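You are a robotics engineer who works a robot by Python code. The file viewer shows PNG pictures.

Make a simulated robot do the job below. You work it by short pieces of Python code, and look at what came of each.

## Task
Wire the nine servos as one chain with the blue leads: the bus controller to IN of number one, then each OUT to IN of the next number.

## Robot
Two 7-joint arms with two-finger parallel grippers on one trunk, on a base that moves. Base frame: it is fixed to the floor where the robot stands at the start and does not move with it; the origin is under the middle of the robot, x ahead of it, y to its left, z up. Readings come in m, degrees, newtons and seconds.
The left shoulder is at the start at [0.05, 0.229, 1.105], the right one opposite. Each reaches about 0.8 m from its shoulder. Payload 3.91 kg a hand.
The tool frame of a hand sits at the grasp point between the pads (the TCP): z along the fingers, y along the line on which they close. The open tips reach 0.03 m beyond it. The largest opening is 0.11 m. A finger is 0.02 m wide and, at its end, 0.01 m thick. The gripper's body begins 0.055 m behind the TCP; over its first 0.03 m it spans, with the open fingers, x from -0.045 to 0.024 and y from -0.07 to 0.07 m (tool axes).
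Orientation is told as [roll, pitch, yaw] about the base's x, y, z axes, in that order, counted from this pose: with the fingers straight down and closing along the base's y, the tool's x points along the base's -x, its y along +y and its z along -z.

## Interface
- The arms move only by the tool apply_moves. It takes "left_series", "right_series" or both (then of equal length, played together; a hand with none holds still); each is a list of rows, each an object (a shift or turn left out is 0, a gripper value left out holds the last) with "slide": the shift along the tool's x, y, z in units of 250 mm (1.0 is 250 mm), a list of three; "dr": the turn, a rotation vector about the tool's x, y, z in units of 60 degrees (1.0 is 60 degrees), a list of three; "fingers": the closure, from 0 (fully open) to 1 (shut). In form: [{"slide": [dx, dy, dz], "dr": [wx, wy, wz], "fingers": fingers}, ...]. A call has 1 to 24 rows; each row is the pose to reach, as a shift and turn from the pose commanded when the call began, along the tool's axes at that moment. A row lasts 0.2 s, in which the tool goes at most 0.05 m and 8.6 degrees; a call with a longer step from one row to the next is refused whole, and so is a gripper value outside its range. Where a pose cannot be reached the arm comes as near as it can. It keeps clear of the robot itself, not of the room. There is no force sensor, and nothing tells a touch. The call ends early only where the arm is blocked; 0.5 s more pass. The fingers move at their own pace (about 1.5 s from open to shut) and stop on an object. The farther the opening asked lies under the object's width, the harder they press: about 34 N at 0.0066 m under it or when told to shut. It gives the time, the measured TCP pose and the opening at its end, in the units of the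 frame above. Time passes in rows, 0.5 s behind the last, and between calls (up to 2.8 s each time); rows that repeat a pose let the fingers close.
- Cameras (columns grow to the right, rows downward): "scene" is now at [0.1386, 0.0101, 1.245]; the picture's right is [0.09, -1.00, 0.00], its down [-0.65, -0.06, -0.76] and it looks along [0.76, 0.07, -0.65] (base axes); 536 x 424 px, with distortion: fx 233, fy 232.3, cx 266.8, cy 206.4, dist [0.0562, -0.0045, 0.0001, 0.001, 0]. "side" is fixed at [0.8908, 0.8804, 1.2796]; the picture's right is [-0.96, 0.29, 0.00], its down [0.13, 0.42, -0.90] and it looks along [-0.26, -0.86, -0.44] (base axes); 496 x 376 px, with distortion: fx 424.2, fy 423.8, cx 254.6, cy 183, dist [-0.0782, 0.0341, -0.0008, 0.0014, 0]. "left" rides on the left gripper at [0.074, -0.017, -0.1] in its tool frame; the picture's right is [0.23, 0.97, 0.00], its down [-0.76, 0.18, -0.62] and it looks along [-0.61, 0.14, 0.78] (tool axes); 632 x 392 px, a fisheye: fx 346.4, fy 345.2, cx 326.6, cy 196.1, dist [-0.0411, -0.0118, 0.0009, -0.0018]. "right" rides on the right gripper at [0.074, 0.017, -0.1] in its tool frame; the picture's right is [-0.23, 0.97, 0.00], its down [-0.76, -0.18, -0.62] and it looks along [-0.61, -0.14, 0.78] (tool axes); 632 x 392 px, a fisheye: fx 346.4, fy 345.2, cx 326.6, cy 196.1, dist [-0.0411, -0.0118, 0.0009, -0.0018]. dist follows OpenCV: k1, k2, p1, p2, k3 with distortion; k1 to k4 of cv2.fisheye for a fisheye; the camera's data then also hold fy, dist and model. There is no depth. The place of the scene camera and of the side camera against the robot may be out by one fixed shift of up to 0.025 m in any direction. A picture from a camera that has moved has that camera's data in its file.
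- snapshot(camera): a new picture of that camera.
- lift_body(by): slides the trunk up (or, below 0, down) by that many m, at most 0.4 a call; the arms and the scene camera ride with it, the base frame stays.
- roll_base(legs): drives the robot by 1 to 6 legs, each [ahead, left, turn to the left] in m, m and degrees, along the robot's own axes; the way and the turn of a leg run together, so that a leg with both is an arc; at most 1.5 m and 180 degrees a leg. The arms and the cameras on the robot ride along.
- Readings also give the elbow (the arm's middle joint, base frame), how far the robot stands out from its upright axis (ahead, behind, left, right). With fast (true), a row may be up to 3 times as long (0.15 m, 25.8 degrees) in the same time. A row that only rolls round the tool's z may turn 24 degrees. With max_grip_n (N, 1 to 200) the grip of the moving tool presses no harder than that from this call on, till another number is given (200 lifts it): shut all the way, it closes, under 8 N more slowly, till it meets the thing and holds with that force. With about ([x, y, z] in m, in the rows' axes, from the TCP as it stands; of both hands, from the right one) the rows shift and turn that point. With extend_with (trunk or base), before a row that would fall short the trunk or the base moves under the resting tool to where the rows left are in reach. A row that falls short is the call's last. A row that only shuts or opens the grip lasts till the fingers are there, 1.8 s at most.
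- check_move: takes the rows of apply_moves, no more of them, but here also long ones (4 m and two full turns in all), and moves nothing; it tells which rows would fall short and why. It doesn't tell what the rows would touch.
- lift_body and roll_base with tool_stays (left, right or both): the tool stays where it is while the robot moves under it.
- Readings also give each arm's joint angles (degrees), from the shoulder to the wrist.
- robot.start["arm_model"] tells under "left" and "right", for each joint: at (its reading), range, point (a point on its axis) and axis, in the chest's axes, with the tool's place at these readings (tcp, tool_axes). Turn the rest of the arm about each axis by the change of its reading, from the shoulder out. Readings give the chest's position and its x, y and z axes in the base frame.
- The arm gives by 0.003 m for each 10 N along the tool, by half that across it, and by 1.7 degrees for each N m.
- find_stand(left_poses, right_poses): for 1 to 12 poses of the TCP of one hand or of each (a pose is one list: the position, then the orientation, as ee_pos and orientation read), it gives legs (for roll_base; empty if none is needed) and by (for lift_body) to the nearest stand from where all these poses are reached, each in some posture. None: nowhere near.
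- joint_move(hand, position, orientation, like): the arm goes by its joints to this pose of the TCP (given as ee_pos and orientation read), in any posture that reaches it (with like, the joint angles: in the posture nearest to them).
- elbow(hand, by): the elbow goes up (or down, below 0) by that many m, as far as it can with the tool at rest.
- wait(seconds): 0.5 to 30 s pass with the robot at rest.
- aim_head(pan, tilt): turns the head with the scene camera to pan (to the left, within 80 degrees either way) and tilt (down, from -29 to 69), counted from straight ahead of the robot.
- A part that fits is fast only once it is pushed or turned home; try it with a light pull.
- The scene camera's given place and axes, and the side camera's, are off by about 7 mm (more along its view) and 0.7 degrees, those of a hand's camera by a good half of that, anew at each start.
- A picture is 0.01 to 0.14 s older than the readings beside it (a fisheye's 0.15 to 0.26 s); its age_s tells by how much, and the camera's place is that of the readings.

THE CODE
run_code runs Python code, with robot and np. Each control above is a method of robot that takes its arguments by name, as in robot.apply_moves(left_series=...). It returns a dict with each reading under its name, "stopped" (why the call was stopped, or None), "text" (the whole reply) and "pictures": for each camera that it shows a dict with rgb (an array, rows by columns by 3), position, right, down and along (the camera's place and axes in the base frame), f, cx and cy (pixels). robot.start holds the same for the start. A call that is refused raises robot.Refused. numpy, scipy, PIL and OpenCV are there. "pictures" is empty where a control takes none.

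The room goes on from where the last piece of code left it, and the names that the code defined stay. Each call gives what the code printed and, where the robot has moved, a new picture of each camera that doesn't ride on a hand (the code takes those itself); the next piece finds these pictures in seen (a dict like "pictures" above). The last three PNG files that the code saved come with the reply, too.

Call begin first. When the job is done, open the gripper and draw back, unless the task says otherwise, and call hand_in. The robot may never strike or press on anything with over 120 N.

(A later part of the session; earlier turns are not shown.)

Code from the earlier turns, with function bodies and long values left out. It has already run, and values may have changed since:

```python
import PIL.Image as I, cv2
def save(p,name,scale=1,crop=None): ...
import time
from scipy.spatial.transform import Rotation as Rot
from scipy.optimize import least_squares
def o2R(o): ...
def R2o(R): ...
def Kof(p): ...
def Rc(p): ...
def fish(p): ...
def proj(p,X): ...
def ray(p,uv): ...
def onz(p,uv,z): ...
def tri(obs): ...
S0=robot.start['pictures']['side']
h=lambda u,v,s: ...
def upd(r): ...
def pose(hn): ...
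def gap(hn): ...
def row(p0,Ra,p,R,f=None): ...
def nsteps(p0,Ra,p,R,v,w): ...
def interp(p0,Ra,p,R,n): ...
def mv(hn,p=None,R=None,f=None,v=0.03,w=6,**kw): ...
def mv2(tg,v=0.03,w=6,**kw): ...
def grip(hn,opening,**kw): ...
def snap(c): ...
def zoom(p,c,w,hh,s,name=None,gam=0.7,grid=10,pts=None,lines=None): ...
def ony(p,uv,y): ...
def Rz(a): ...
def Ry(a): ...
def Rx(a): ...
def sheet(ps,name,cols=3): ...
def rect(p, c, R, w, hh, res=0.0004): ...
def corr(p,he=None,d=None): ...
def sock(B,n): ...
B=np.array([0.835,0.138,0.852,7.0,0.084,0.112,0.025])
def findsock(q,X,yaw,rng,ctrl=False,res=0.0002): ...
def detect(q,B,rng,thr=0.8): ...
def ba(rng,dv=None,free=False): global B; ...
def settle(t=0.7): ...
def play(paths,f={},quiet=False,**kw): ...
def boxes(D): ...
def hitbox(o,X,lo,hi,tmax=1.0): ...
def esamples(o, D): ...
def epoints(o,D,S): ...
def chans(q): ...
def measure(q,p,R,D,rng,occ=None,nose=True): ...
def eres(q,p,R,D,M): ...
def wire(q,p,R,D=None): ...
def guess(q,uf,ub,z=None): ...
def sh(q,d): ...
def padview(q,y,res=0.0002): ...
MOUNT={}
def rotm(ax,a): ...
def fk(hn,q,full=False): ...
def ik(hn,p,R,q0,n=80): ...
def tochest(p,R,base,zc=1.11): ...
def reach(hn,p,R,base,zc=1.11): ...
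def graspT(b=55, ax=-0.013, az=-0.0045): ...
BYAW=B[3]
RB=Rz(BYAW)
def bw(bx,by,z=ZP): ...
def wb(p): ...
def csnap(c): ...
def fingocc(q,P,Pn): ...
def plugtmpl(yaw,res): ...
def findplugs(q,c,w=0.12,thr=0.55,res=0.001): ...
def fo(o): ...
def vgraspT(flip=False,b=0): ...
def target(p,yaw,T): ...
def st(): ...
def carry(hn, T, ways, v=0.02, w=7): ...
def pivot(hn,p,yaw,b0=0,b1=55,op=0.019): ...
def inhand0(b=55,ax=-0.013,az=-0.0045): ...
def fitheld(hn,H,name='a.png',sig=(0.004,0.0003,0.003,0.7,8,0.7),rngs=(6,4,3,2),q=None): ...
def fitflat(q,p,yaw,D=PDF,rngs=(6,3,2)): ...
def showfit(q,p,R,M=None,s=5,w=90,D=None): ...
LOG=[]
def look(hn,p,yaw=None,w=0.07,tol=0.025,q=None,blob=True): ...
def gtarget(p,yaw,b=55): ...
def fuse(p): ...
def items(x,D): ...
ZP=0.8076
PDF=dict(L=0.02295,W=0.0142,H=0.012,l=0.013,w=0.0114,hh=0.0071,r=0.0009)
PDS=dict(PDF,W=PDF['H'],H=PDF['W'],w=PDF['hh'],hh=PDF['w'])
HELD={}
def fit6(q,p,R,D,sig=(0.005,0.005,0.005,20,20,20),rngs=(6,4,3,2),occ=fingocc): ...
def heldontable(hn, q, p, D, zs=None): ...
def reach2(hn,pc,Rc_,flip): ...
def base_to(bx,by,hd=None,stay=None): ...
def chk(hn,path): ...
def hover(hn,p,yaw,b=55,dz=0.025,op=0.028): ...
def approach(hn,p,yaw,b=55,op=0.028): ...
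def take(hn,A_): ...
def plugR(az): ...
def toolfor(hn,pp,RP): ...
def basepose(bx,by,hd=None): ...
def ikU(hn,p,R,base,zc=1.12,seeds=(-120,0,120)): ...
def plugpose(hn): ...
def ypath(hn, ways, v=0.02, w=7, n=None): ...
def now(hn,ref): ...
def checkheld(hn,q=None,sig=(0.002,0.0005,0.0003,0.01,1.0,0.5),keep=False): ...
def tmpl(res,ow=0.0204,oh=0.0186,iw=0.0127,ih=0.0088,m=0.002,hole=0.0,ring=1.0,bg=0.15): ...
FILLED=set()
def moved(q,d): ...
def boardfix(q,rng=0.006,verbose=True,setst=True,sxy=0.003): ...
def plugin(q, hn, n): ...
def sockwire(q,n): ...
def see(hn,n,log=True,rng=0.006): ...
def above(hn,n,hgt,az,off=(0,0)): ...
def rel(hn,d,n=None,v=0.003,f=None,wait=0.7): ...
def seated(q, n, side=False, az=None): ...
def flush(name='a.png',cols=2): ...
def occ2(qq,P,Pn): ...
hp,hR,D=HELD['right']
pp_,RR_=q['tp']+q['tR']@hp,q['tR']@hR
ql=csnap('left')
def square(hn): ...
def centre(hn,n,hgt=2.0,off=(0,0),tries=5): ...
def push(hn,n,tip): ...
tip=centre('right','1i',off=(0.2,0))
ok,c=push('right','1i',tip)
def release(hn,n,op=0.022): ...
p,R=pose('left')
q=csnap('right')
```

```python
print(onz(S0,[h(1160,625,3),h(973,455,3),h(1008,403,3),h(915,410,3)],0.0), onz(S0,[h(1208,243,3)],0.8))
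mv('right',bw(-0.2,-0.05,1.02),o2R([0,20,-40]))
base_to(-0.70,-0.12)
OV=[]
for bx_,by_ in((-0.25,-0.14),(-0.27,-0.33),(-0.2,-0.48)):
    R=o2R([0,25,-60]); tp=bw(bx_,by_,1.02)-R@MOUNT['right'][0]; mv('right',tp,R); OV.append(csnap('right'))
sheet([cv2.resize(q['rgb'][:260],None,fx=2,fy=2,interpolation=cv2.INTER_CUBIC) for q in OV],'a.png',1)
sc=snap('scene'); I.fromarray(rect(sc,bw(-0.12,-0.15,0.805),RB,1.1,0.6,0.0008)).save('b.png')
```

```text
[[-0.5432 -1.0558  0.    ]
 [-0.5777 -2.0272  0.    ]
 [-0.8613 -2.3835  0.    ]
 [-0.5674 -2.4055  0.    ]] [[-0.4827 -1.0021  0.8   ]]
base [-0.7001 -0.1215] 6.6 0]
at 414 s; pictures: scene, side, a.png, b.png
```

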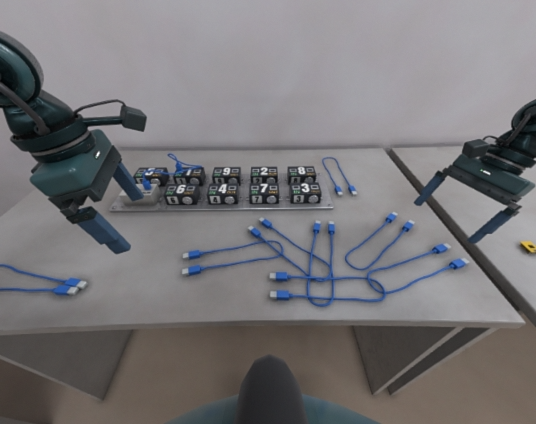

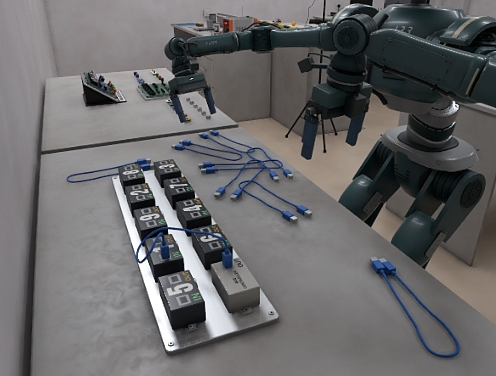

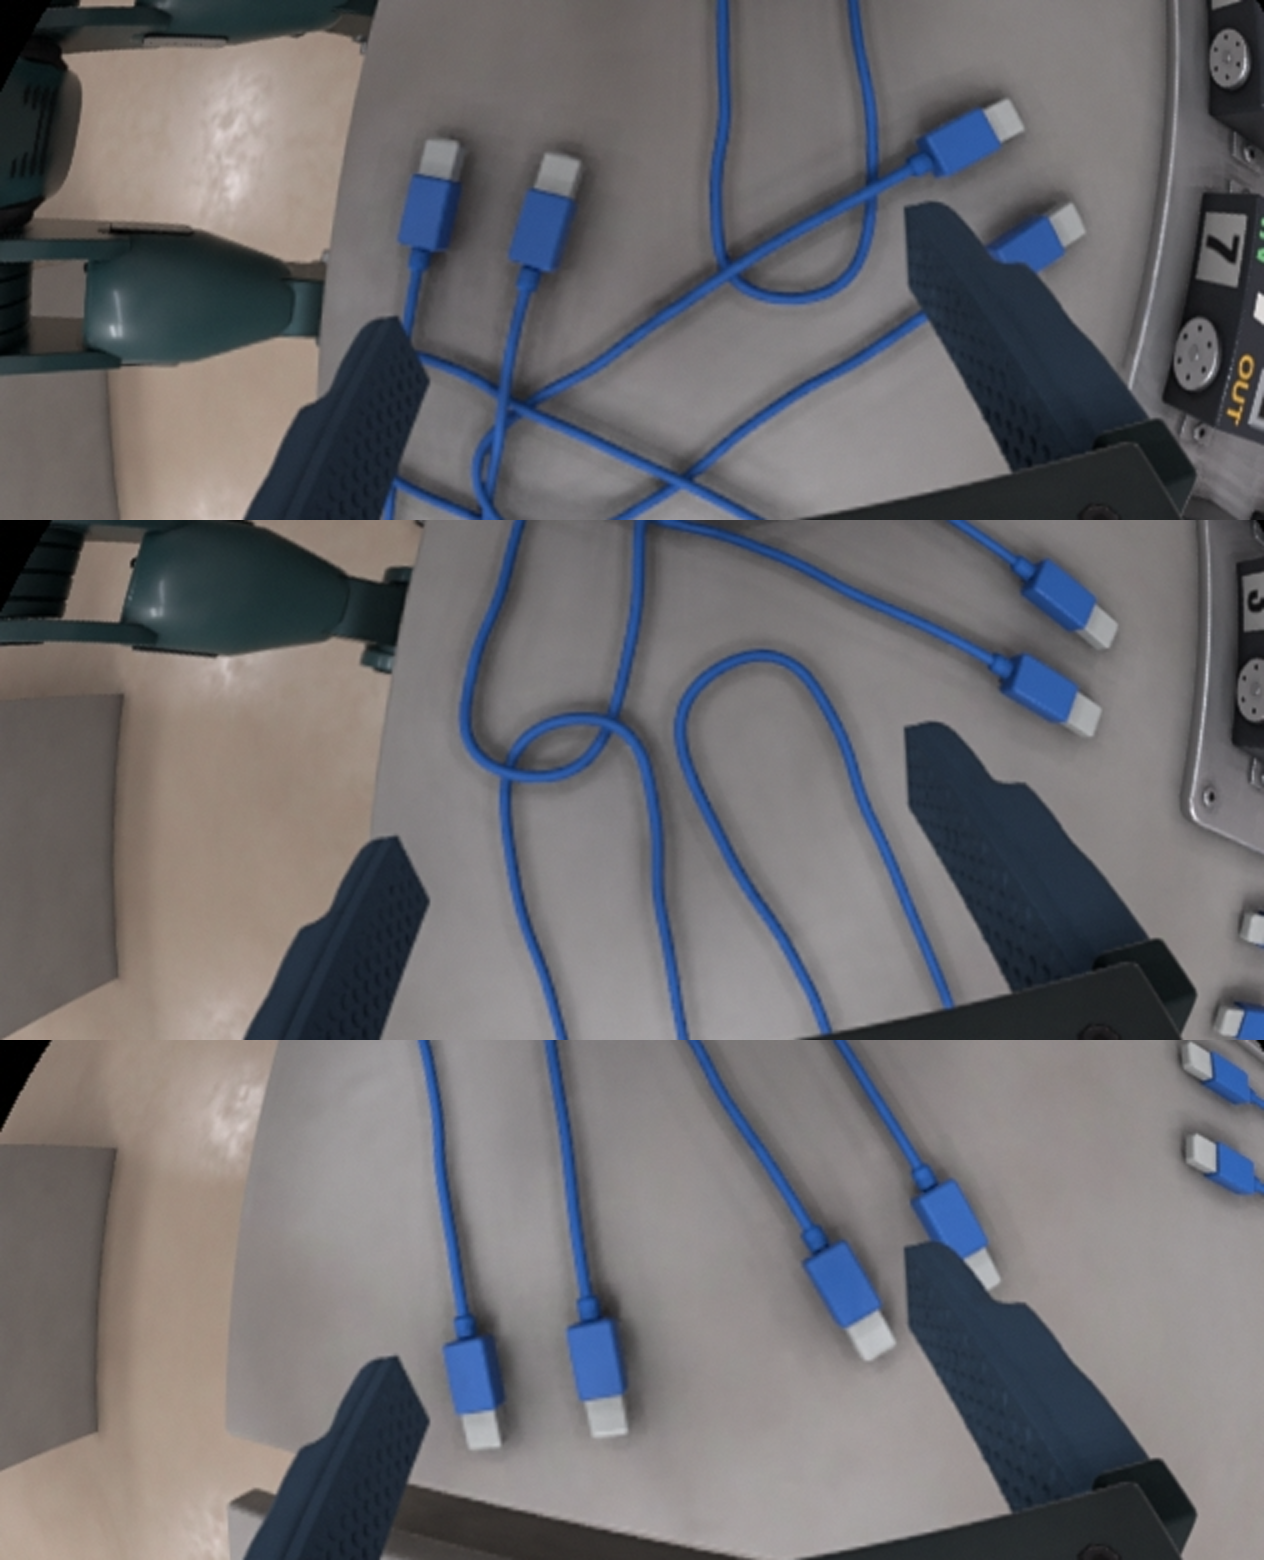

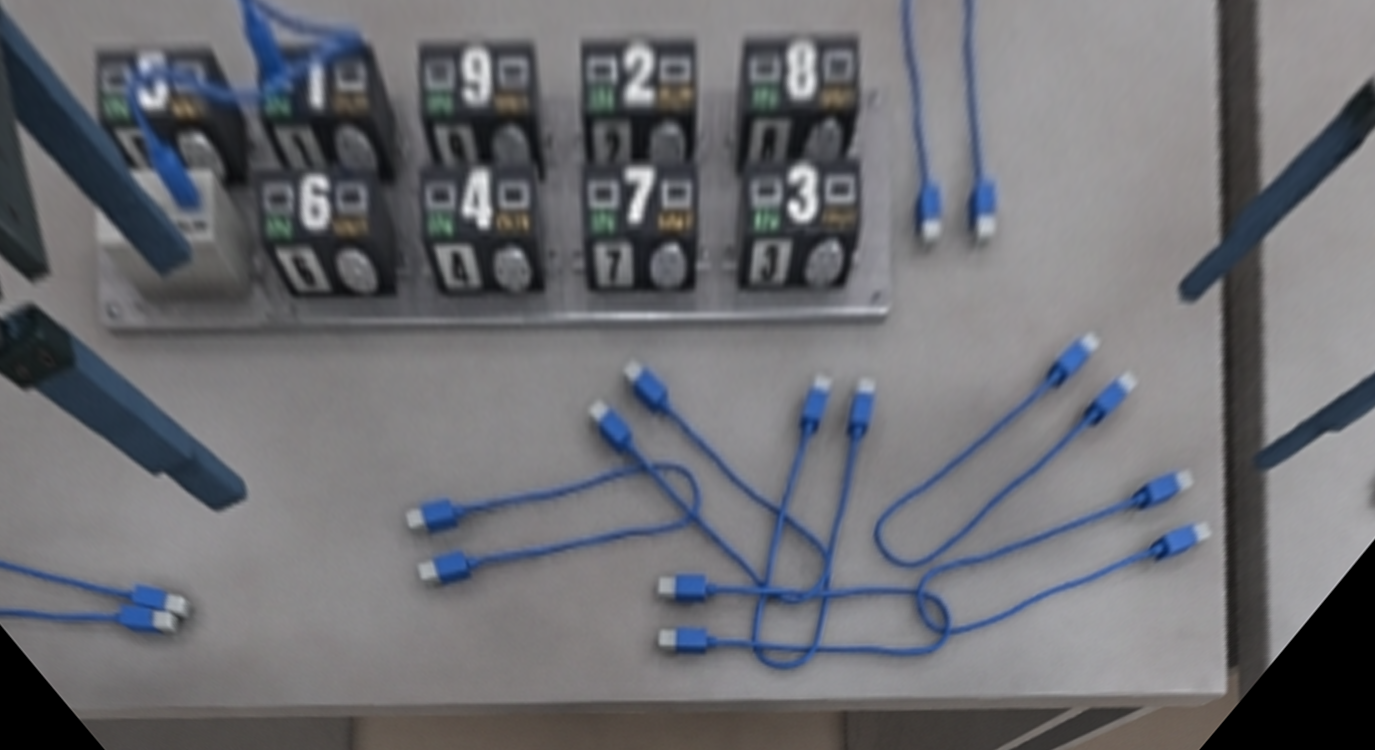

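```python
sheet([zoom(OV[1],(278,113),100,70,8,grid=0),zoom(OV[0],(262,215),100,70,8,grid=0),zoom(OV[0],(400,118),100,70,8,grid=0),zoom(OV[0],(335,240),100,70,8,grid=0)],'a.png',2)
```

```text
at 414 s; pictures: a.png
```

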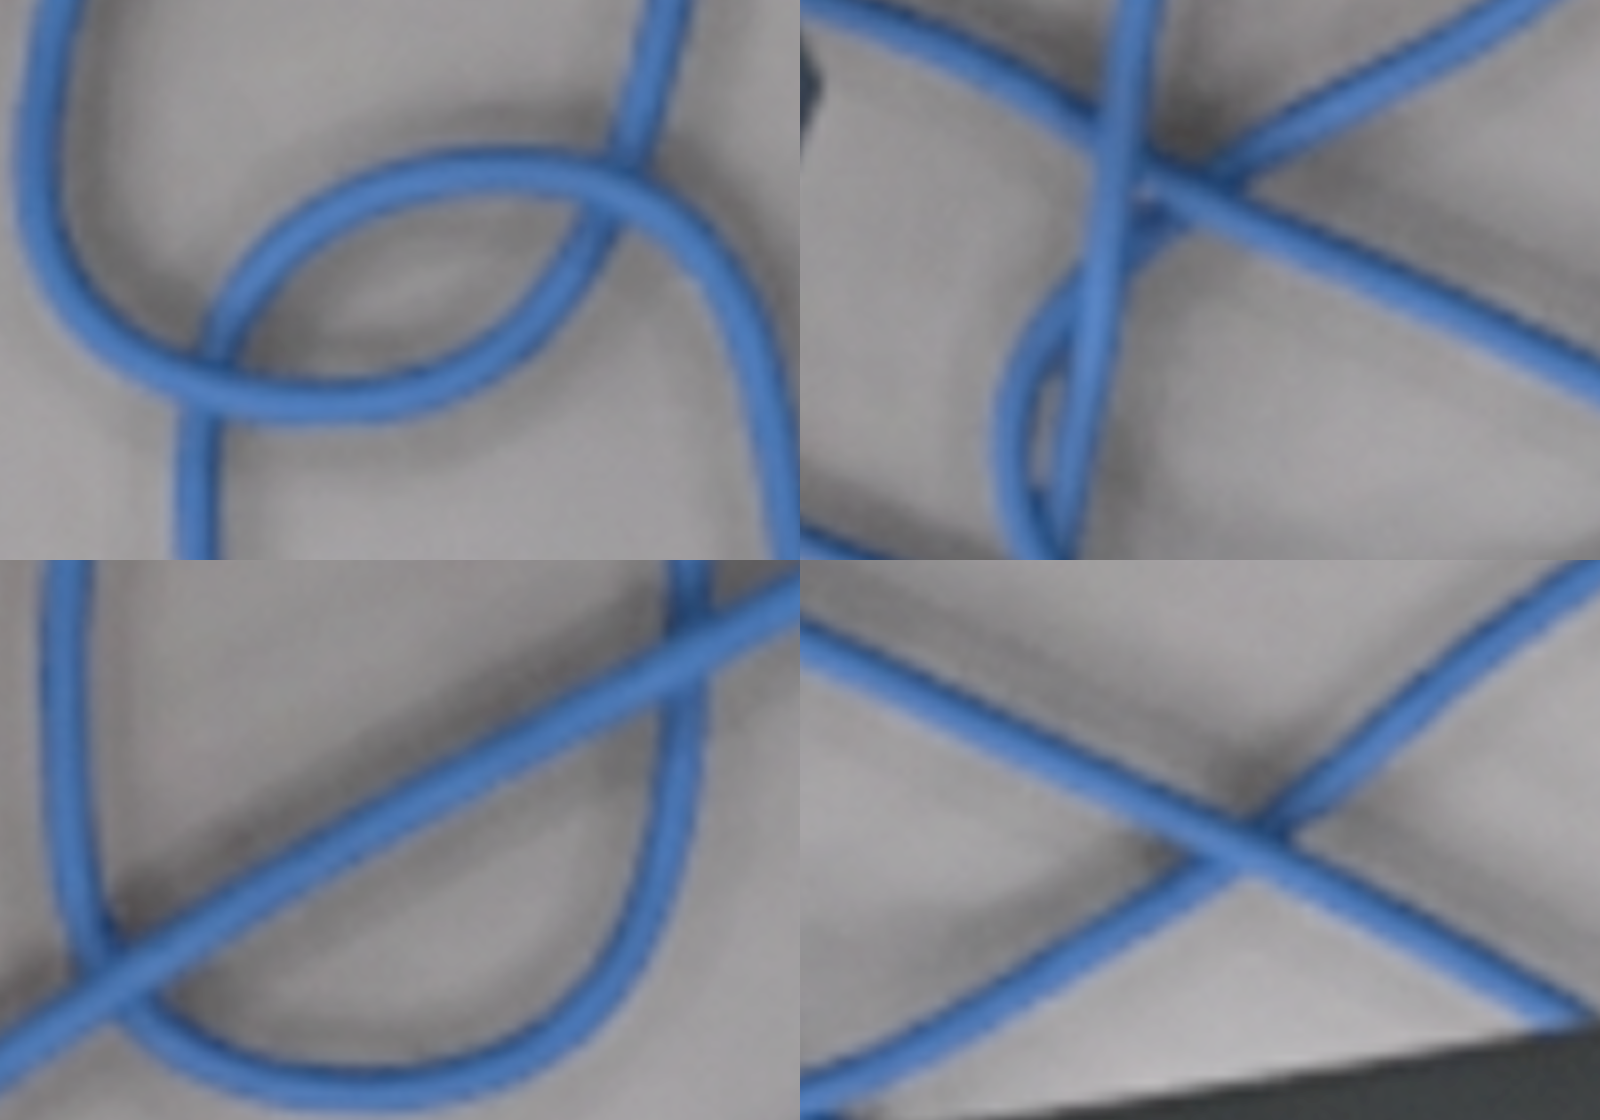

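```python
mv('right',bw(-0.25,-0.30,1.0),o2R([0,20,-70]))
base_to(-0.70,0.06)
A1=(np.array([0.586,0.165,ZP]),108.)
tp,tR=gtarget(*A1,30); mv('right',tp+[0,0,0.08],tR,f=fo(0.028))
p1,y1,D,e=look('right',*A1); LOG.clear()
A_=approach('right',p1,y1); flush(); st()
```

```text
SHORT right 0.0034 0.5
base [-0.7015  0.0599] 7.0 0]
plug [0.5875 0.1658 0.8076] 110.0 flat err [0.14, 0.52] 72 moved [1.5 0.8 0. ]
plug [0.5866 0.1647 0.8087] 112.1 SIDE err [0.29, 0.26] 52 moved [-1.  -1.1  1.1]
plug [0.588  0.166  0.8076] 110.4 flat err [0.26, 0.37] 96 moved [ 1.4  1.3 -1.1]
  off [-1.7411  0.7377 -0.4466] 1.8
plug [0.5886 0.1658 0.8076] 110.3 flat err [0.21, 0.58] 96 moved [ 0.6 -0.2  0. ]
  off [-0.084   0.1423 -0.439 ] 0.4
left [0.5093 0.3877 0.9987] [  0.1   9.8 109.6] gap 0.1102 q [89.6, 60.3, -74.8, 116.0, -80.0, 94.2, -20.1] elbz 1.1131
right [0.5997 0.1358 0.8289] [ -0.4  54.8 -69.7] gap 0.028 q [60.1, 34.3, -75.9, 82.4, -60.8, 60.0, -75.5] elbz 0.9796
t 428.8 base [0.1343, 0.1168, 7.0] chest z 1.1095
at 429 s; pictures: scene, side, a.png
```

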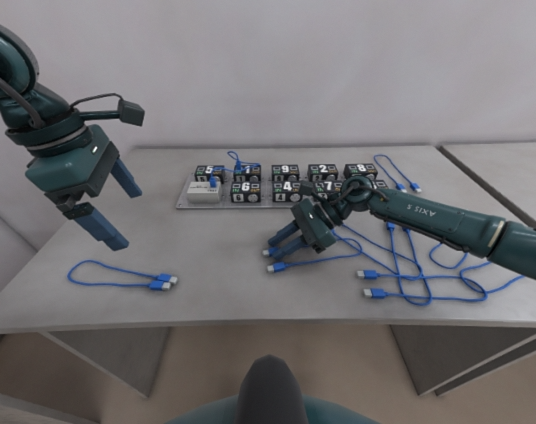

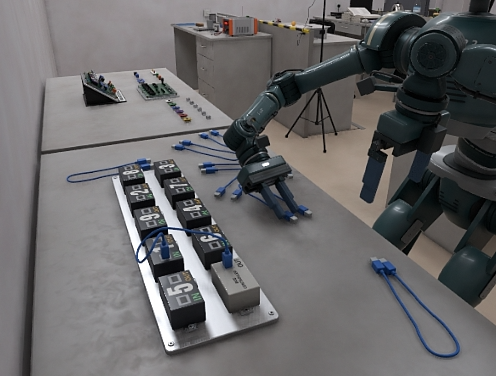

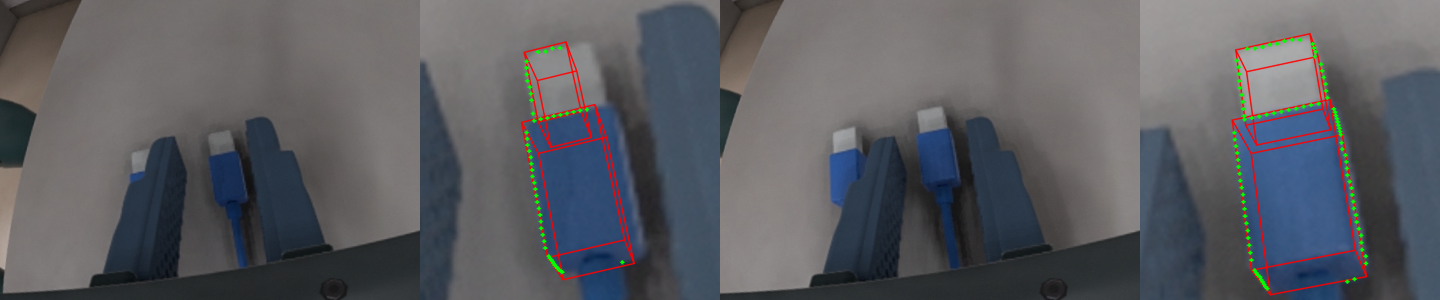

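```python
def look(hn,p,yaw=None,w=0.07,tol=0.025,q=None,blob=True):
    q=q or csnap(hn); p=np.array(p); c=[f for f in findplugs(q,p-(Rz(yaw)[:,0]*0.0116 if yaw is not None else 0),max(w,2*tol+0.02)+0.04,0.85)] if blob else []
    if yaw is not None: c=[f for f in c if abs((f[1]-yaw+180)%360-180)<60]
    c=[f for f in c if np.linalg.norm(f[0]-p)<tol]; c.sort(key=lambda f:np.linalg.norm(f[0]-p)/0.03-f[2])
    if c: p0,y0=c[0][:2]
    else:
        if blob: print('no blob near; using guess')
        p0,y0=p,yaw
    F=[fitflat(q,p0,y0,D) for D in(PDF,PDS)]
    sc=[np.exp(-(eres(q,f[0],Rz(f[1]),D,f[3])/0.5)**2).sum() for f,D in zip(F,(PDF,PDS))]
    k=int(sc[1]>sc[0]); p1,y1,e,M=F[k]; D=(PDF,PDS)[k]
    if yaw is not None: y1=yaw+(y1-yaw+180)%360-180
    print('plug',p1[:2],round(y1,1),['flat','SIDE'][k],'err',round(e,2),'sc',np.round(sc),'moved',np.round((p1-p)[:2]*1000,1))
    LOG.append(np.hstack([q['rgb'][:300,110:530],cv2.resize(showfit(q,p1,Rz(y1),M,s=3,w=100,D=D),(300,300))]))
    return p1,y1,D,e
take('right',A_); LOG.clear()
pn,yn,bn=now('right',-70); u=Rz(110)[:,0]
mv('left',bw(-0.2,0.45,1.02),o2R([0,10,130]))
play({'right':ypath('right',[(pn,yn,bn),(pn+u*0.07+[0,0,0.008],-75,50),(bw(-0.17,0.19,ZP+0.015),-125,45)],v=0.012,w=4)})
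s1=snap('scene')
play({'right':ypath('right',[(bw(-0.17,0.19,ZP+0.015),-125,45),(bw(-0.2,0.13,ZP+0.10),-125,30),(bw(-0.27,-0.03,ZP+0.12),-120,25)],v=0.012,w=4)})
save(s1,'a.png',1); st()
```

```text
held right [ 0.9769  0.1045 38.399 ] a 35.2 dy 0.3 err 0.16 38 gap 0.014
left [0.5866 0.5637 1.02  ] [ -0.1  10.  129.9] gap 0.1102 q [91.4, 63.3, -74.4, 83.4, -85.4, 98.6, -35.5] elbz 1.1214
right [0.5662 0.0636 0.964 ] [   0.2   24.7 -119.7] gap 0.014 q [84.6, 47.7, -78.9, 121.5, -97.9, 74.8, 20.4] elbz 1.0953
t 444.2 base [0.1343, 0.1168, 7.0] chest z 1.1127
at 444 s; pictures: scene, side, a.png
```

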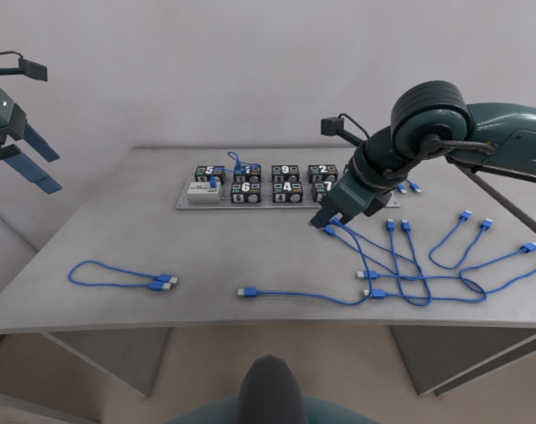

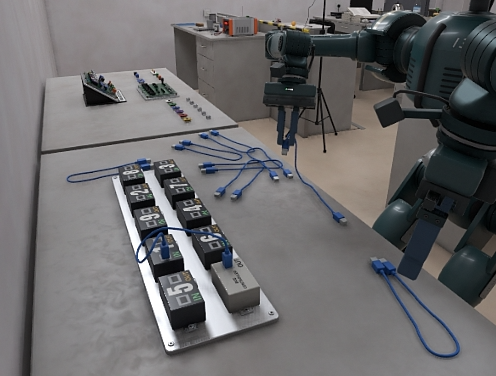

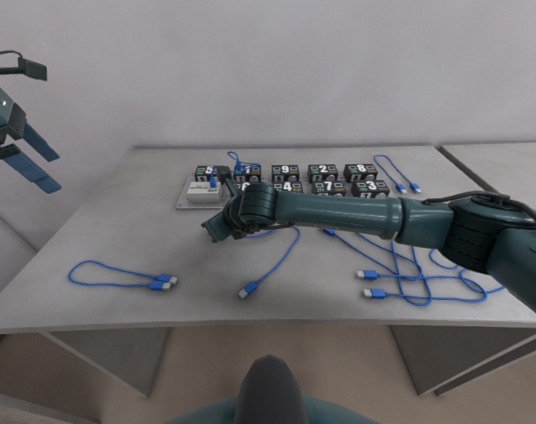

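```python
def sceneplugs(c,w=0.3):
    sc=snap('scene'); return findplugs(sc,c,w,0.6,0.001)
f=sceneplugs(bw(-0.32,0.12),0.14); print(f[:2])
def stands(hn,p,yaw,b=55,bxs=(-0.66,-0.72,-0.78,-0.84),dys=(-0.25,-0.15,-0.05,0.05),hds=(0,15,30),zc=1.12,top=6):
    sg=1 if hn=='left' else -1; tp,tR=gtarget(p,yaw,b); out=[]
    for hd in hds:
        for bx in bxs:
            for dy in dys:
                base=basepose(bx,wb(p)[1]+sg*dy,BYAW+sg*hd); s,q,ez=ikU(hn,tp,tR,base,zc,seeds=(120,))
                wr=Rz(base[2]).T@(tp-tR[:,2]*0.19-np.r_[base[:2],0])
                if wr[0]>0.27: out.append((round(s),bx,round(wb(p)[1]+sg*dy,2),sg*hd,q.round(),round(ez,2),wr[:2].round(2)))
    out.sort(key=lambda t:-t[0])
    for hd in hds:
        for o in [o for o in out if o[3]==sg*hd][:2]: print(o)
stands('left',f[0][0],97); print(); stands('left',f[0][0],97,zc=1.0,hds=(0,15))
```

```text
[(array([0.4972, 0.2049, 0.8076]), 96.0, 1.137583613395691), (array([0.5061, 0.1667, 0.8076]), -66.0, 0.7559403777122498)]
(9, -0.84, np.float64(-0.15), 0, array([  88.,   10., -124.,   70., -106.,  106.,  152.]), np.float64(1.1), array([0.51, 0.06]))
(7, -0.78, np.float64(-0.15), 0, array([  91.,   14., -127.,   87., -102.,  107.,  165.]), np.float64(1.11), array([0.45, 0.06]))
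(10, -0.84, np.float64(-0.15), 15, array([  80.,  -12., -118.,   46., -117.,  105.,  136.]), np.float64(1.06), array([ 0.51, -0.07]))
(8, -0.78, np.float64(-0.15), 15, array([  87.,   -5., -124.,   69., -107.,  107.,  152.]), np.float64(1.09), array([ 0.45, -0.06]))
(6, -0.66, np.float64(-0.15), 30, array([  89.,  -14., -124.,   87., -105.,  109.,  164.]), np.float64(1.11), array([ 0.32, -0.11]))
(6, -0.72, np.float64(-0.15), 30, array([  85.,  -17., -121.,   71., -112.,  109.,  151.]), np.float64(1.08), array([ 0.37, -0.14]))

(11, -0.78, np.float64(-0.15), 0, array([ 114.,   12., -134.,   96.,  -84.,  104.,  161.]), np.float64(1.11), array([0.45, 0.06]))
(10, -0.78, np.float64(-0.05), 0, array([ 113.,   -6., -133.,   83.,  -73.,  105.,  161.]), np.float64(1.11), array([ 0.45, -0.04]))
(12, -0.72, np.float64(-0.15), 15, array([ 116.,   -5., -130.,   95.,  -81.,  101.,  160.]), np.float64(1.12), array([ 0.39, -0.04]))
(10, -0.78, np.float64(-0.15), 15, array([ 109.,   -6., -128.,   79.,  -88.,  105.,  150.]), np.float64(1.09), array([ 0.45, -0.06]))
at 444 s; pictures: none, as the robot has not moved
```

```python
top=bw(-0.25,0.07,1.15)
play({'right':ypath('right',[now('right',-120),(bw(-0.26,0.05,1.05),-100,55),(top,-90,65)],v=0.015,w=4)})
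ims=[snap('side')['rgb'],snap('scene')['rgb'][:376,:496]]
top2=bw(-0.24,0.07,1.27)
play({'right':ypath('right',[(top,-90,65),(top2,-90,70)],v=0.006,w=4)}); settle(2)
S=[]
for k in range(3): S.append(snap('side')); settle(0.6)
sheet(ims+[S[0]['rgb']],'a.png',3); sheet([zoom(s,(300,150),110,160,4,grid=0) for s in S],'b.png',3); st()
```

```text
SHORT right 0.0038 0.4
left [0.5866 0.5637 1.02  ] [ -0.1  10.  129.9] gap 0.1102 q [91.0, 63.5, -74.6, 83.7, -85.5, 98.1, -35.5] elbz 1.1232
right [0.5925 0.1424 1.2802] [ -0.6  70.3 -90.5] gap 0.014 q [93.0, 34.0, -49.9, 92.4, -61.4, 64.7, -18.0] elbz 1.1423
t 458.0 base [0.1343, 0.1168, 7.0] chest z 1.1163
at 458 s; pictures: scene, side, a.png, b.png
```

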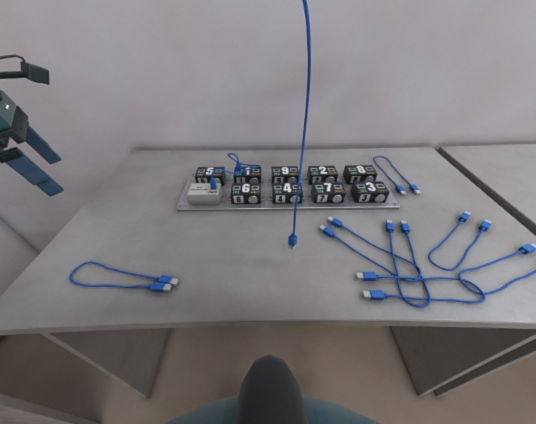

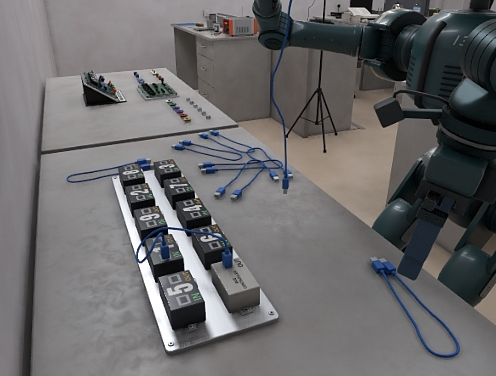

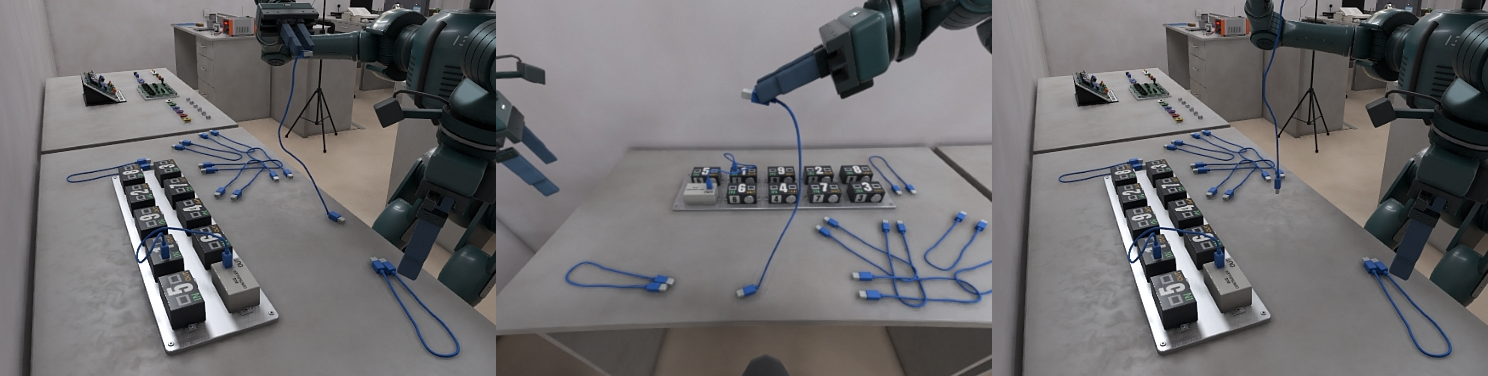

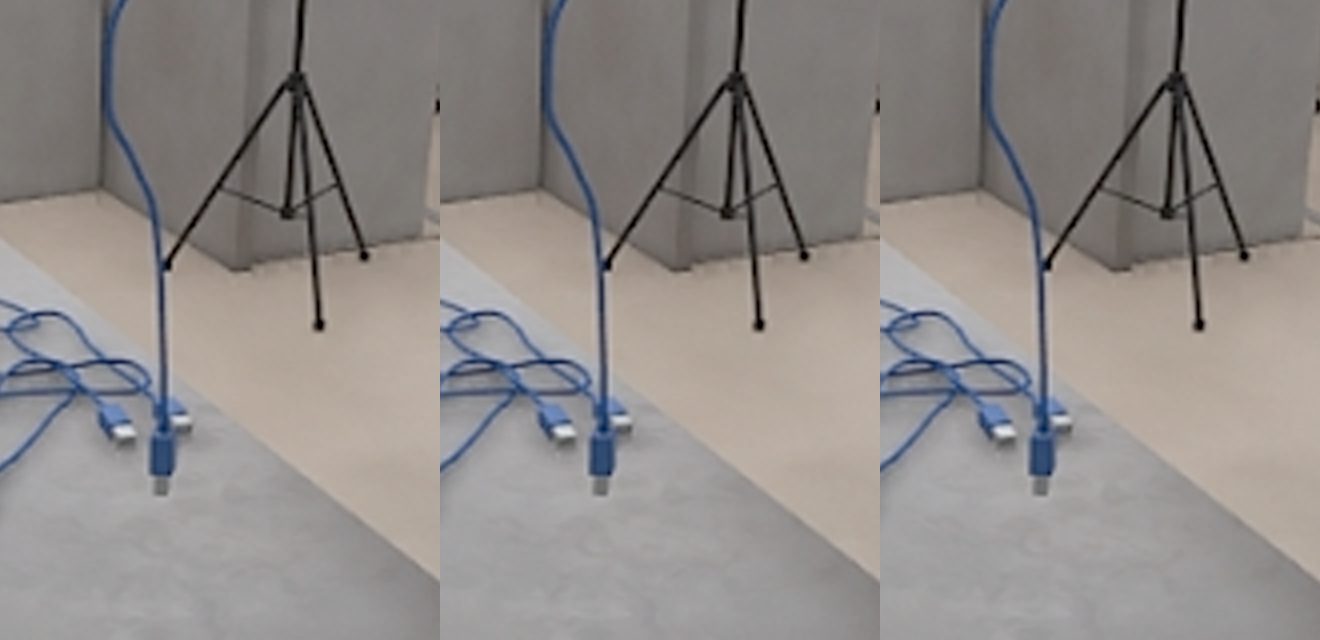

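```python
sd=snap('side'); sc=snap('scene'); Xh,er=tri([(sd,(285.5,184.5)),(sc,(292.5,241))]); print(Xh,er,wb(Xh))
gp,gR=graspT(55)
def airtarget(p,R,back=0.0,up=0.0): return p+R@(gp+[-up,0,back]),R@gR
ph=Xh+[0,0,-0.01]; HV=[]
mv('left',bw(-0.33,0.25,1.0),o2R([0,-20,40]),f=fo(0.06))
for az in(150,187):
    mv('left',*airtarget(ph,plugR(az),0.05,0.005)); HV.append(csnap('left'))
sheet(HV,'a.png',2); st()
```

```text
[0.5888 0.1155 0.8747] [array([0.5, 0.5]), array([ 0.4, -0.6])] [-0.2503  0.0045]
left [0.5173 0.1079 0.9027] [  0.2 -34.8   7. ] gap 0.0602 q [83.2, 4.3, -96.5, 114.2, -131.6, 98.9, -70.7] elbz 1.0826
right [0.5914 0.1439 1.2789] [ -0.6  70.3 -90.5] gap 0.014 q [92.5, 34.4, -49.9, 93.0, -61.5, 64.3, -18.0] elbz 1.1445
t 468.3 base [0.1343, 0.1168, 7.0] chest z 1.1201
at 468 s; pictures: scene, side, a.png
```

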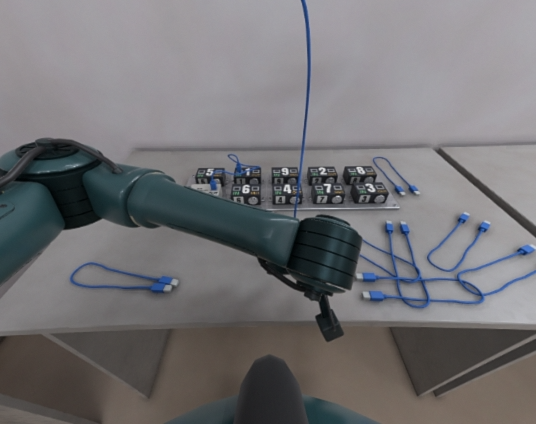

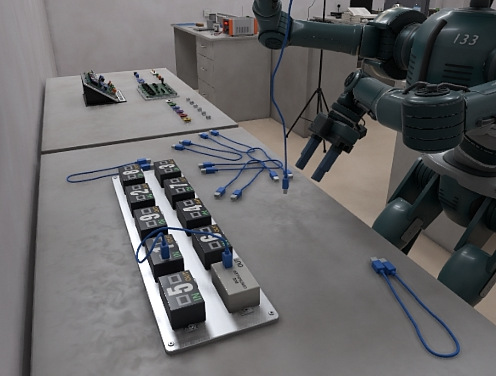

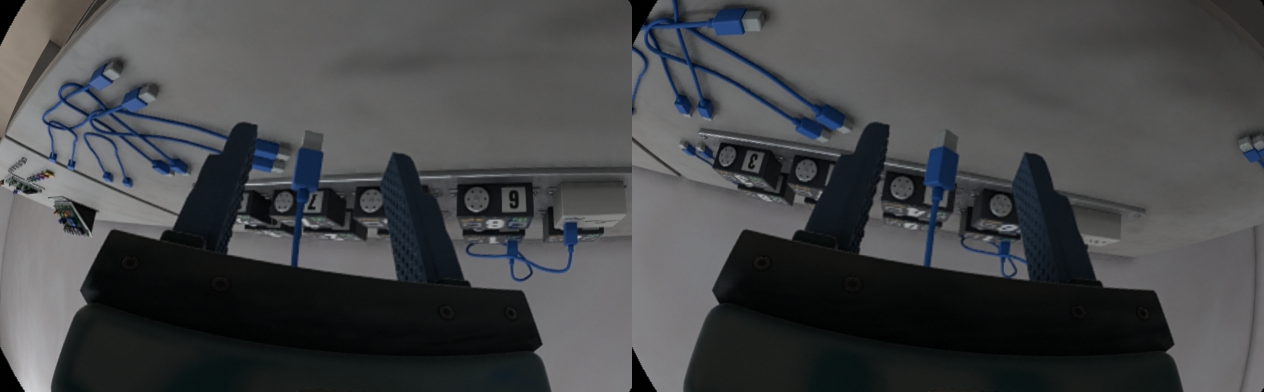

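```python
def bluemask(q):
    a=q['rgb'].astype(np.float32); return ((a[...,2]-a[...,0])/(a[...,2]+a[...,0]+10)>0.27)&((a[...,2]-a[...,1])/(a[...,2]+1)>0.27)
def blobnear(q,X,rad=45):
    m=bluemask(q).astype(np.uint8); d=np.linalg.norm(X-q['position']); k=max(3,int(0.008/d*q['f']))|1
    m=cv2.morphologyEx(m,cv2.MORPH_OPEN,cv2.getStructuringElement(cv2.MORPH_ELLIPSE,(k,k)))
    n,lab,stt,cen=cv2.connectedComponentsWithStats(m); u=proj(q,X)[0]; A=0.014*0.024*(q['f']/d)**2
    c=[(np.linalg.norm(cen[i]-u)/rad+abs(np.log(stt[i,4]/A)),cen[i]) for i in range(1,n) if np.linalg.norm(cen[i]-u)<rad*1.5]
    return min(c,key=lambda t:t[0])[1] if c else None
def fitmv(V,p,R,D=PDF,sig=(0.003,0.003,0.003,15,10,10),rngs=(5,3,2),sv=0.0004,occ=fingocc):
    sg=np.r_[sig[:3],np.radians(sig[3:])]; P=lambda x:(p+R@x[:3],R@cv2.Rodrigues(x[3:6].copy())[0]); x=np.zeros(6+3*len(V))
    for rng in rngs:
        MM=[measure(sh(q,x[6+3*i:9+3*i]),*P(x),D,rng,occ) for i,q in enumerate(V)]
        if sum(map(len,MM))<10: return (*P(x),0,MM,V)
        f=lambda x:np.concatenate([eres(sh(q,x[6+3*i:9+3*i]),*P(x),D,MM[i])/0.4 for i,q in enumerate(V)])
        s=least_squares(lambda x:np.r_[f(x),x[:6]/sg,x[6:]/sv],x,loss='soft_l1',x_scale=[1e-3]*3+[0.05]*3+[1e-3]*(3*len(V)),max_nfev=8); x=s.x
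    return (*P(x),float(np.exp(-(f(x)*0.4/0.5)**2).sum()),MM,[sh(q,x[6+3*i:9+3*i]) for i,q in enumerate(V)])
def azof(R): return np.degrees(np.arctan2(R[1,2],R[0,2]))
def hangfit(V,X,azs=range(90,270,22)):
    ob=[(q,blobnear(q,X)) for q in V]; X,er=tri([o for o in ob if o[1] is not None]); print('centre',X,er)
    F=[fitmv(V,X+[0,0,-0.0115],plugR(az)) for az in azs]; F.sort(key=lambda f:-f[2])
    print([(round(azof(f[1])%180),round(f[2])) for f in F]); p,R,s,MM,VV=F[0]
    print('p',p,'axis',R[:,0],'az',round(azof(R),1))
    for q,M in zip(VV,MM): LOG.append(np.hstack([zoom(q,proj(q,p-R[:,0]*0.004)[0],90,90,4,grid=0),showfit(q,p,R,M,s=4,w=90,D=PDF)]))
    return p,R
t0=time.time(); ph,Rh=hangfit(HV,Xh); print(time.time()-t0); flush()
```

```text
centre [0.5844 0.1157 0.8674] [array([ 0., -1.]), array([-0.2,  0.9])]
[(147, 152), (148, 151), (148, 149), (158, 131), (46, 109), (47, 108), (48, 102), (75, 74), (75, 73)]
p [0.5811 0.1164 0.8558] axis [-0.0069  0.0175 -0.9998] az 147.4
4.960310459136963
at 468 s; pictures: a.png
```

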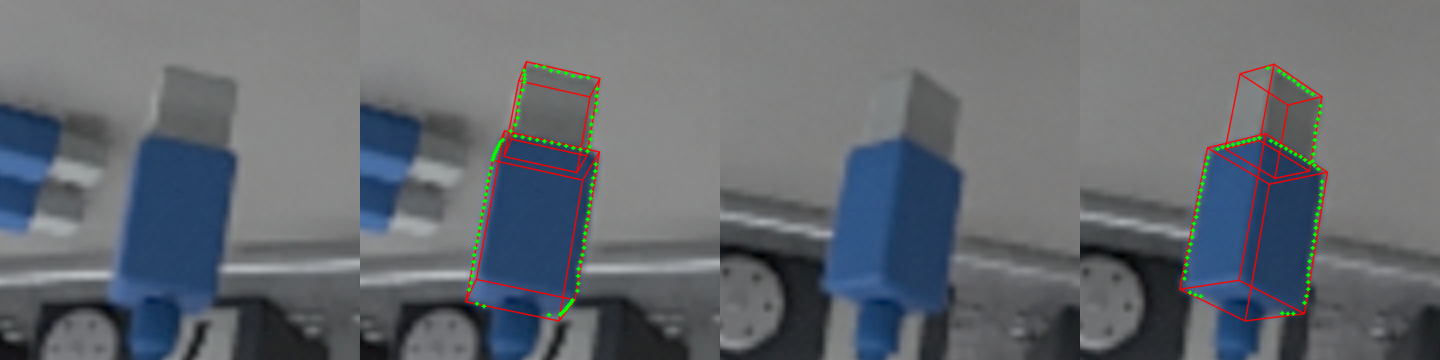

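```python
gpa,gRa=graspT(55,-0.0135,-0.006)
def airtarget(p,R,back=0.0,up=0.0): return p+R@(gpa+[-up,0,back]),R@gRa
def airgrab(hn,p,R,V):
    mv(hn,*airtarget(p,R,0.05,0.005),f=fo(0.04)); mv(hn,*airtarget(p,R,0.025),v=0.01); V=V+[csnap(hn)]
    p,R,s,MM,VV=fitmv(V,p,R); print('p',p,'axis',R[:,0],'az',round(azof(R),1),round(s))
    mv(hn,*airtarget(p,R),v=0.006)
    for k in range(3):
        q=csnap(hn); p2,R2,s,MM,VV=fitmv(V+[q],p,R,rngs=(3,2)); q2=VV[-1]; dq=q2['position']-q['position']
        p3,R3,s3,M3,_=fitmv([q2],p2,R2,sig=(0.001,0.001,0.0003,0.3,0.3,1),rngs=(4,2),sv=1e-6)
        tp,tR=airtarget(p3-dq,R3); d=R3.T@(tp-q['tp']); da=Rot.from_matrix(R3.T@tR@q['tR'].T@R3).as_rotvec(degrees=True)
        print('  off',(d*1000).round(1),da.round(1),'az',round(azof(R3),1),round(s),round(s3))
        if abs(d[0])<0.001 and abs(d[1])<0.0012 and abs(d[2])<0.002 and abs(da[[0,2]]).max()<1.5: break
        if k<2: mv(hn,tp,tR,v=0.004,w=2)
    LOG.append(np.hstack([q['rgb'][:300,110:530],cv2.resize(showfit(q2,p3,R3,M3[0],s=3,w=100,D=PDF),(300,300))]))
    HELD[hn]=(q['tR'].T@(p3-dq-q['tp']),q['tR'].T@R3,PDF); return q
q0=airgrab('left',ph,Rh,HV); flush(); st()
```

```text
p [0.5809 0.1172 0.856 ] axis [-0.0037  0.0164 -0.9999] az 147.4 230
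  off [ 0.9 -0.9  0.3] [-0.5  0.9  0. ] az 147.7 304 77
left [0.5647 0.1266 0.8898] [  0.9 -33.9 -33.3] gap 0.0404 q [87.6, 20.8, -101.5, 113.8, -128.3, 62.6, -115.4] elbz 1.1024
right [0.5915 0.1439 1.2789] [ -0.6  70.3 -90.5] gap 0.014 q [92.5, 34.4, -49.9, 93.0, -61.5, 64.3, -18.0] elbz 1.1445
t 474.3 base [0.1343, 0.1168, 7.0] chest z 1.1201
at 474 s; pictures: scene, side, a.png
```

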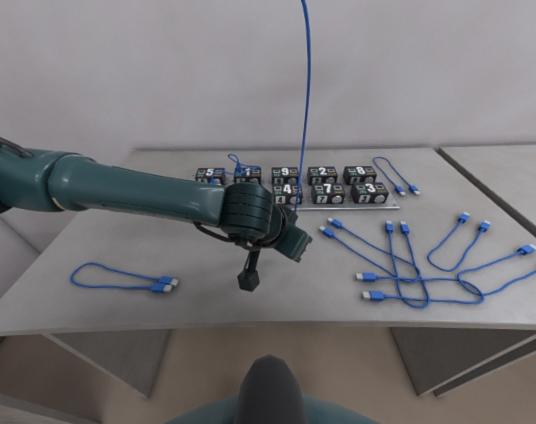

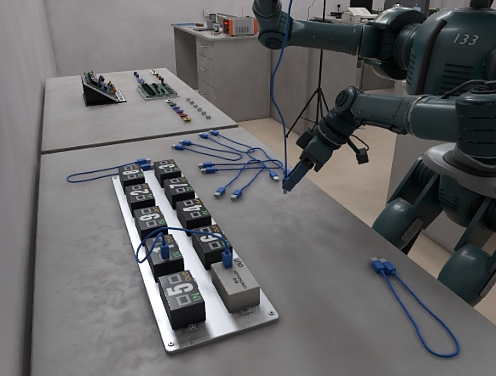

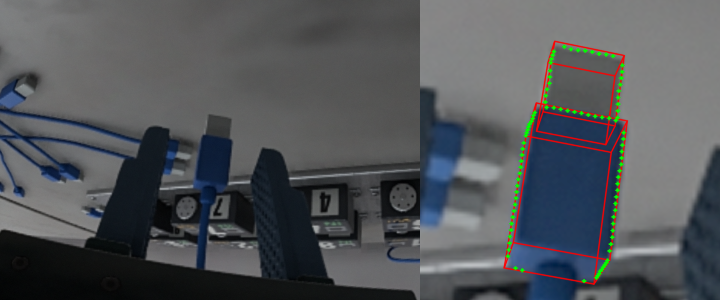

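```python
def airtake(hn):
    grip(hn,0.0); settle(); hp,hR,D=HELD[hn]; HELD[hn]=(hp*[1,0,1],hR,D); square(hn)
    checkheld(hn,sig=(0.002,0.001,1e-5,0.01,0.01,0.01),keep=True); hp,hR,D=HELD[hn]; print(hp*1000,np.degrees(np.arctan2(hR[0,0],hR[2,0])))
airtake('left')
play({'right':ypath('right',[now('right',-90),(bw(-0.2,-0.10,1.15),-80,45)],v=0.015,w=4)})
play({'right':ypath('right',[now('right',-80),(bw(-0.17,-0.14,1.03),-60,20)],n=[14]),'left':ypath('left',[now('left',-30),(bw(-0.2,0.07,0.98),7,-35)],n=[14])})
flush(); st()
```

```text
check left shift [ 0.6299  0.727  -0.0003] rot [-0.  0. -0.] err 0.27 41 gap 0.0141
[ 3.2211 -0.727  38.7653] 34.12605661541486
left [0.6131 0.1856 1.0123] [ -0.4 -34.5   7. ] gap 0.0141 q [98.5, 19.3, -91.4, 107.6, -116.4, 87.8, -90.6] elbz 1.1712
right [ 0.6942 -0.0301  1.0678] [  0.3  20.4 -60. ] gap 0.014 q [92.6, 36.3, -70.8, 67.4, -75.2, 106.0, -76.3] elbz 1.1443
t 483.7 base [0.1343, 0.1168, 7.0] chest z 1.1274
at 484 s; pictures: scene, side, a.png
```

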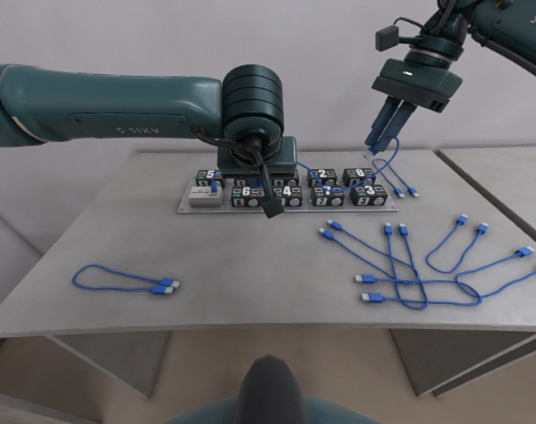

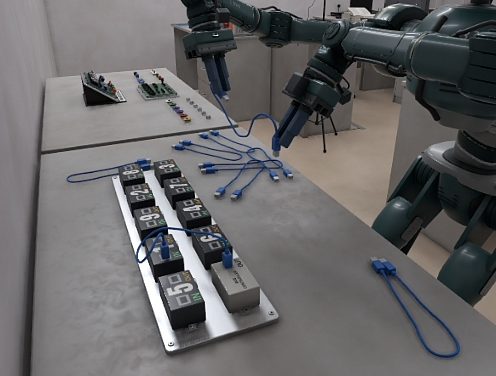

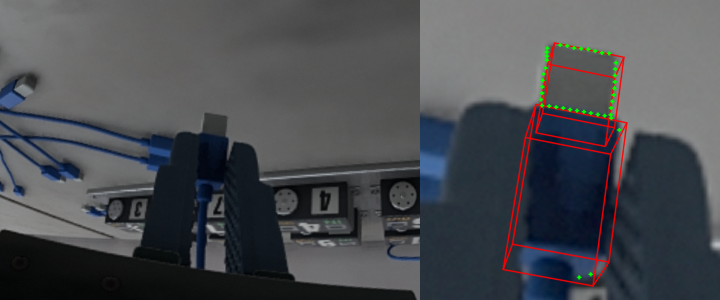

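```python
play({'right':ypath('right',[now('right',-60),(bw(-0.17,-0.14,1.03),7,0),(bw(-0.17,-0.14,1.02),7,-35)])})
base_to(-0.62,0.0)
mv2({'left':above('left','1o',0.11,180,(0,-0.035)),'right':above('right','2i',0.13,180,(0,-0.075))},v=0.02)
q,ob=boardfix(csnap('left')); checkheld('right'); LOG.clear()
sd=snap('side'); sc=snap('scene')
save(q,'a.png',1.5); sheet([zoom(sd,(170,225),130,110,5,grid=0),zoom(sc,(250,175),130,110,5,grid=0)],'b.png',2)
```

```text
base [-0.6188 -0.0026] 6.3 0]
fix [ 0.1 -0.1  0. ] [0.   0.   0.02] ['5i', '5o'] rms 0.01
check right shift [-0.0993 -0.0587  0.0056] rot [-0.   0.1  0. ] err 0.11 37 gap 0.014
at 494 s; pictures: scene, side, a.png, b.png
```

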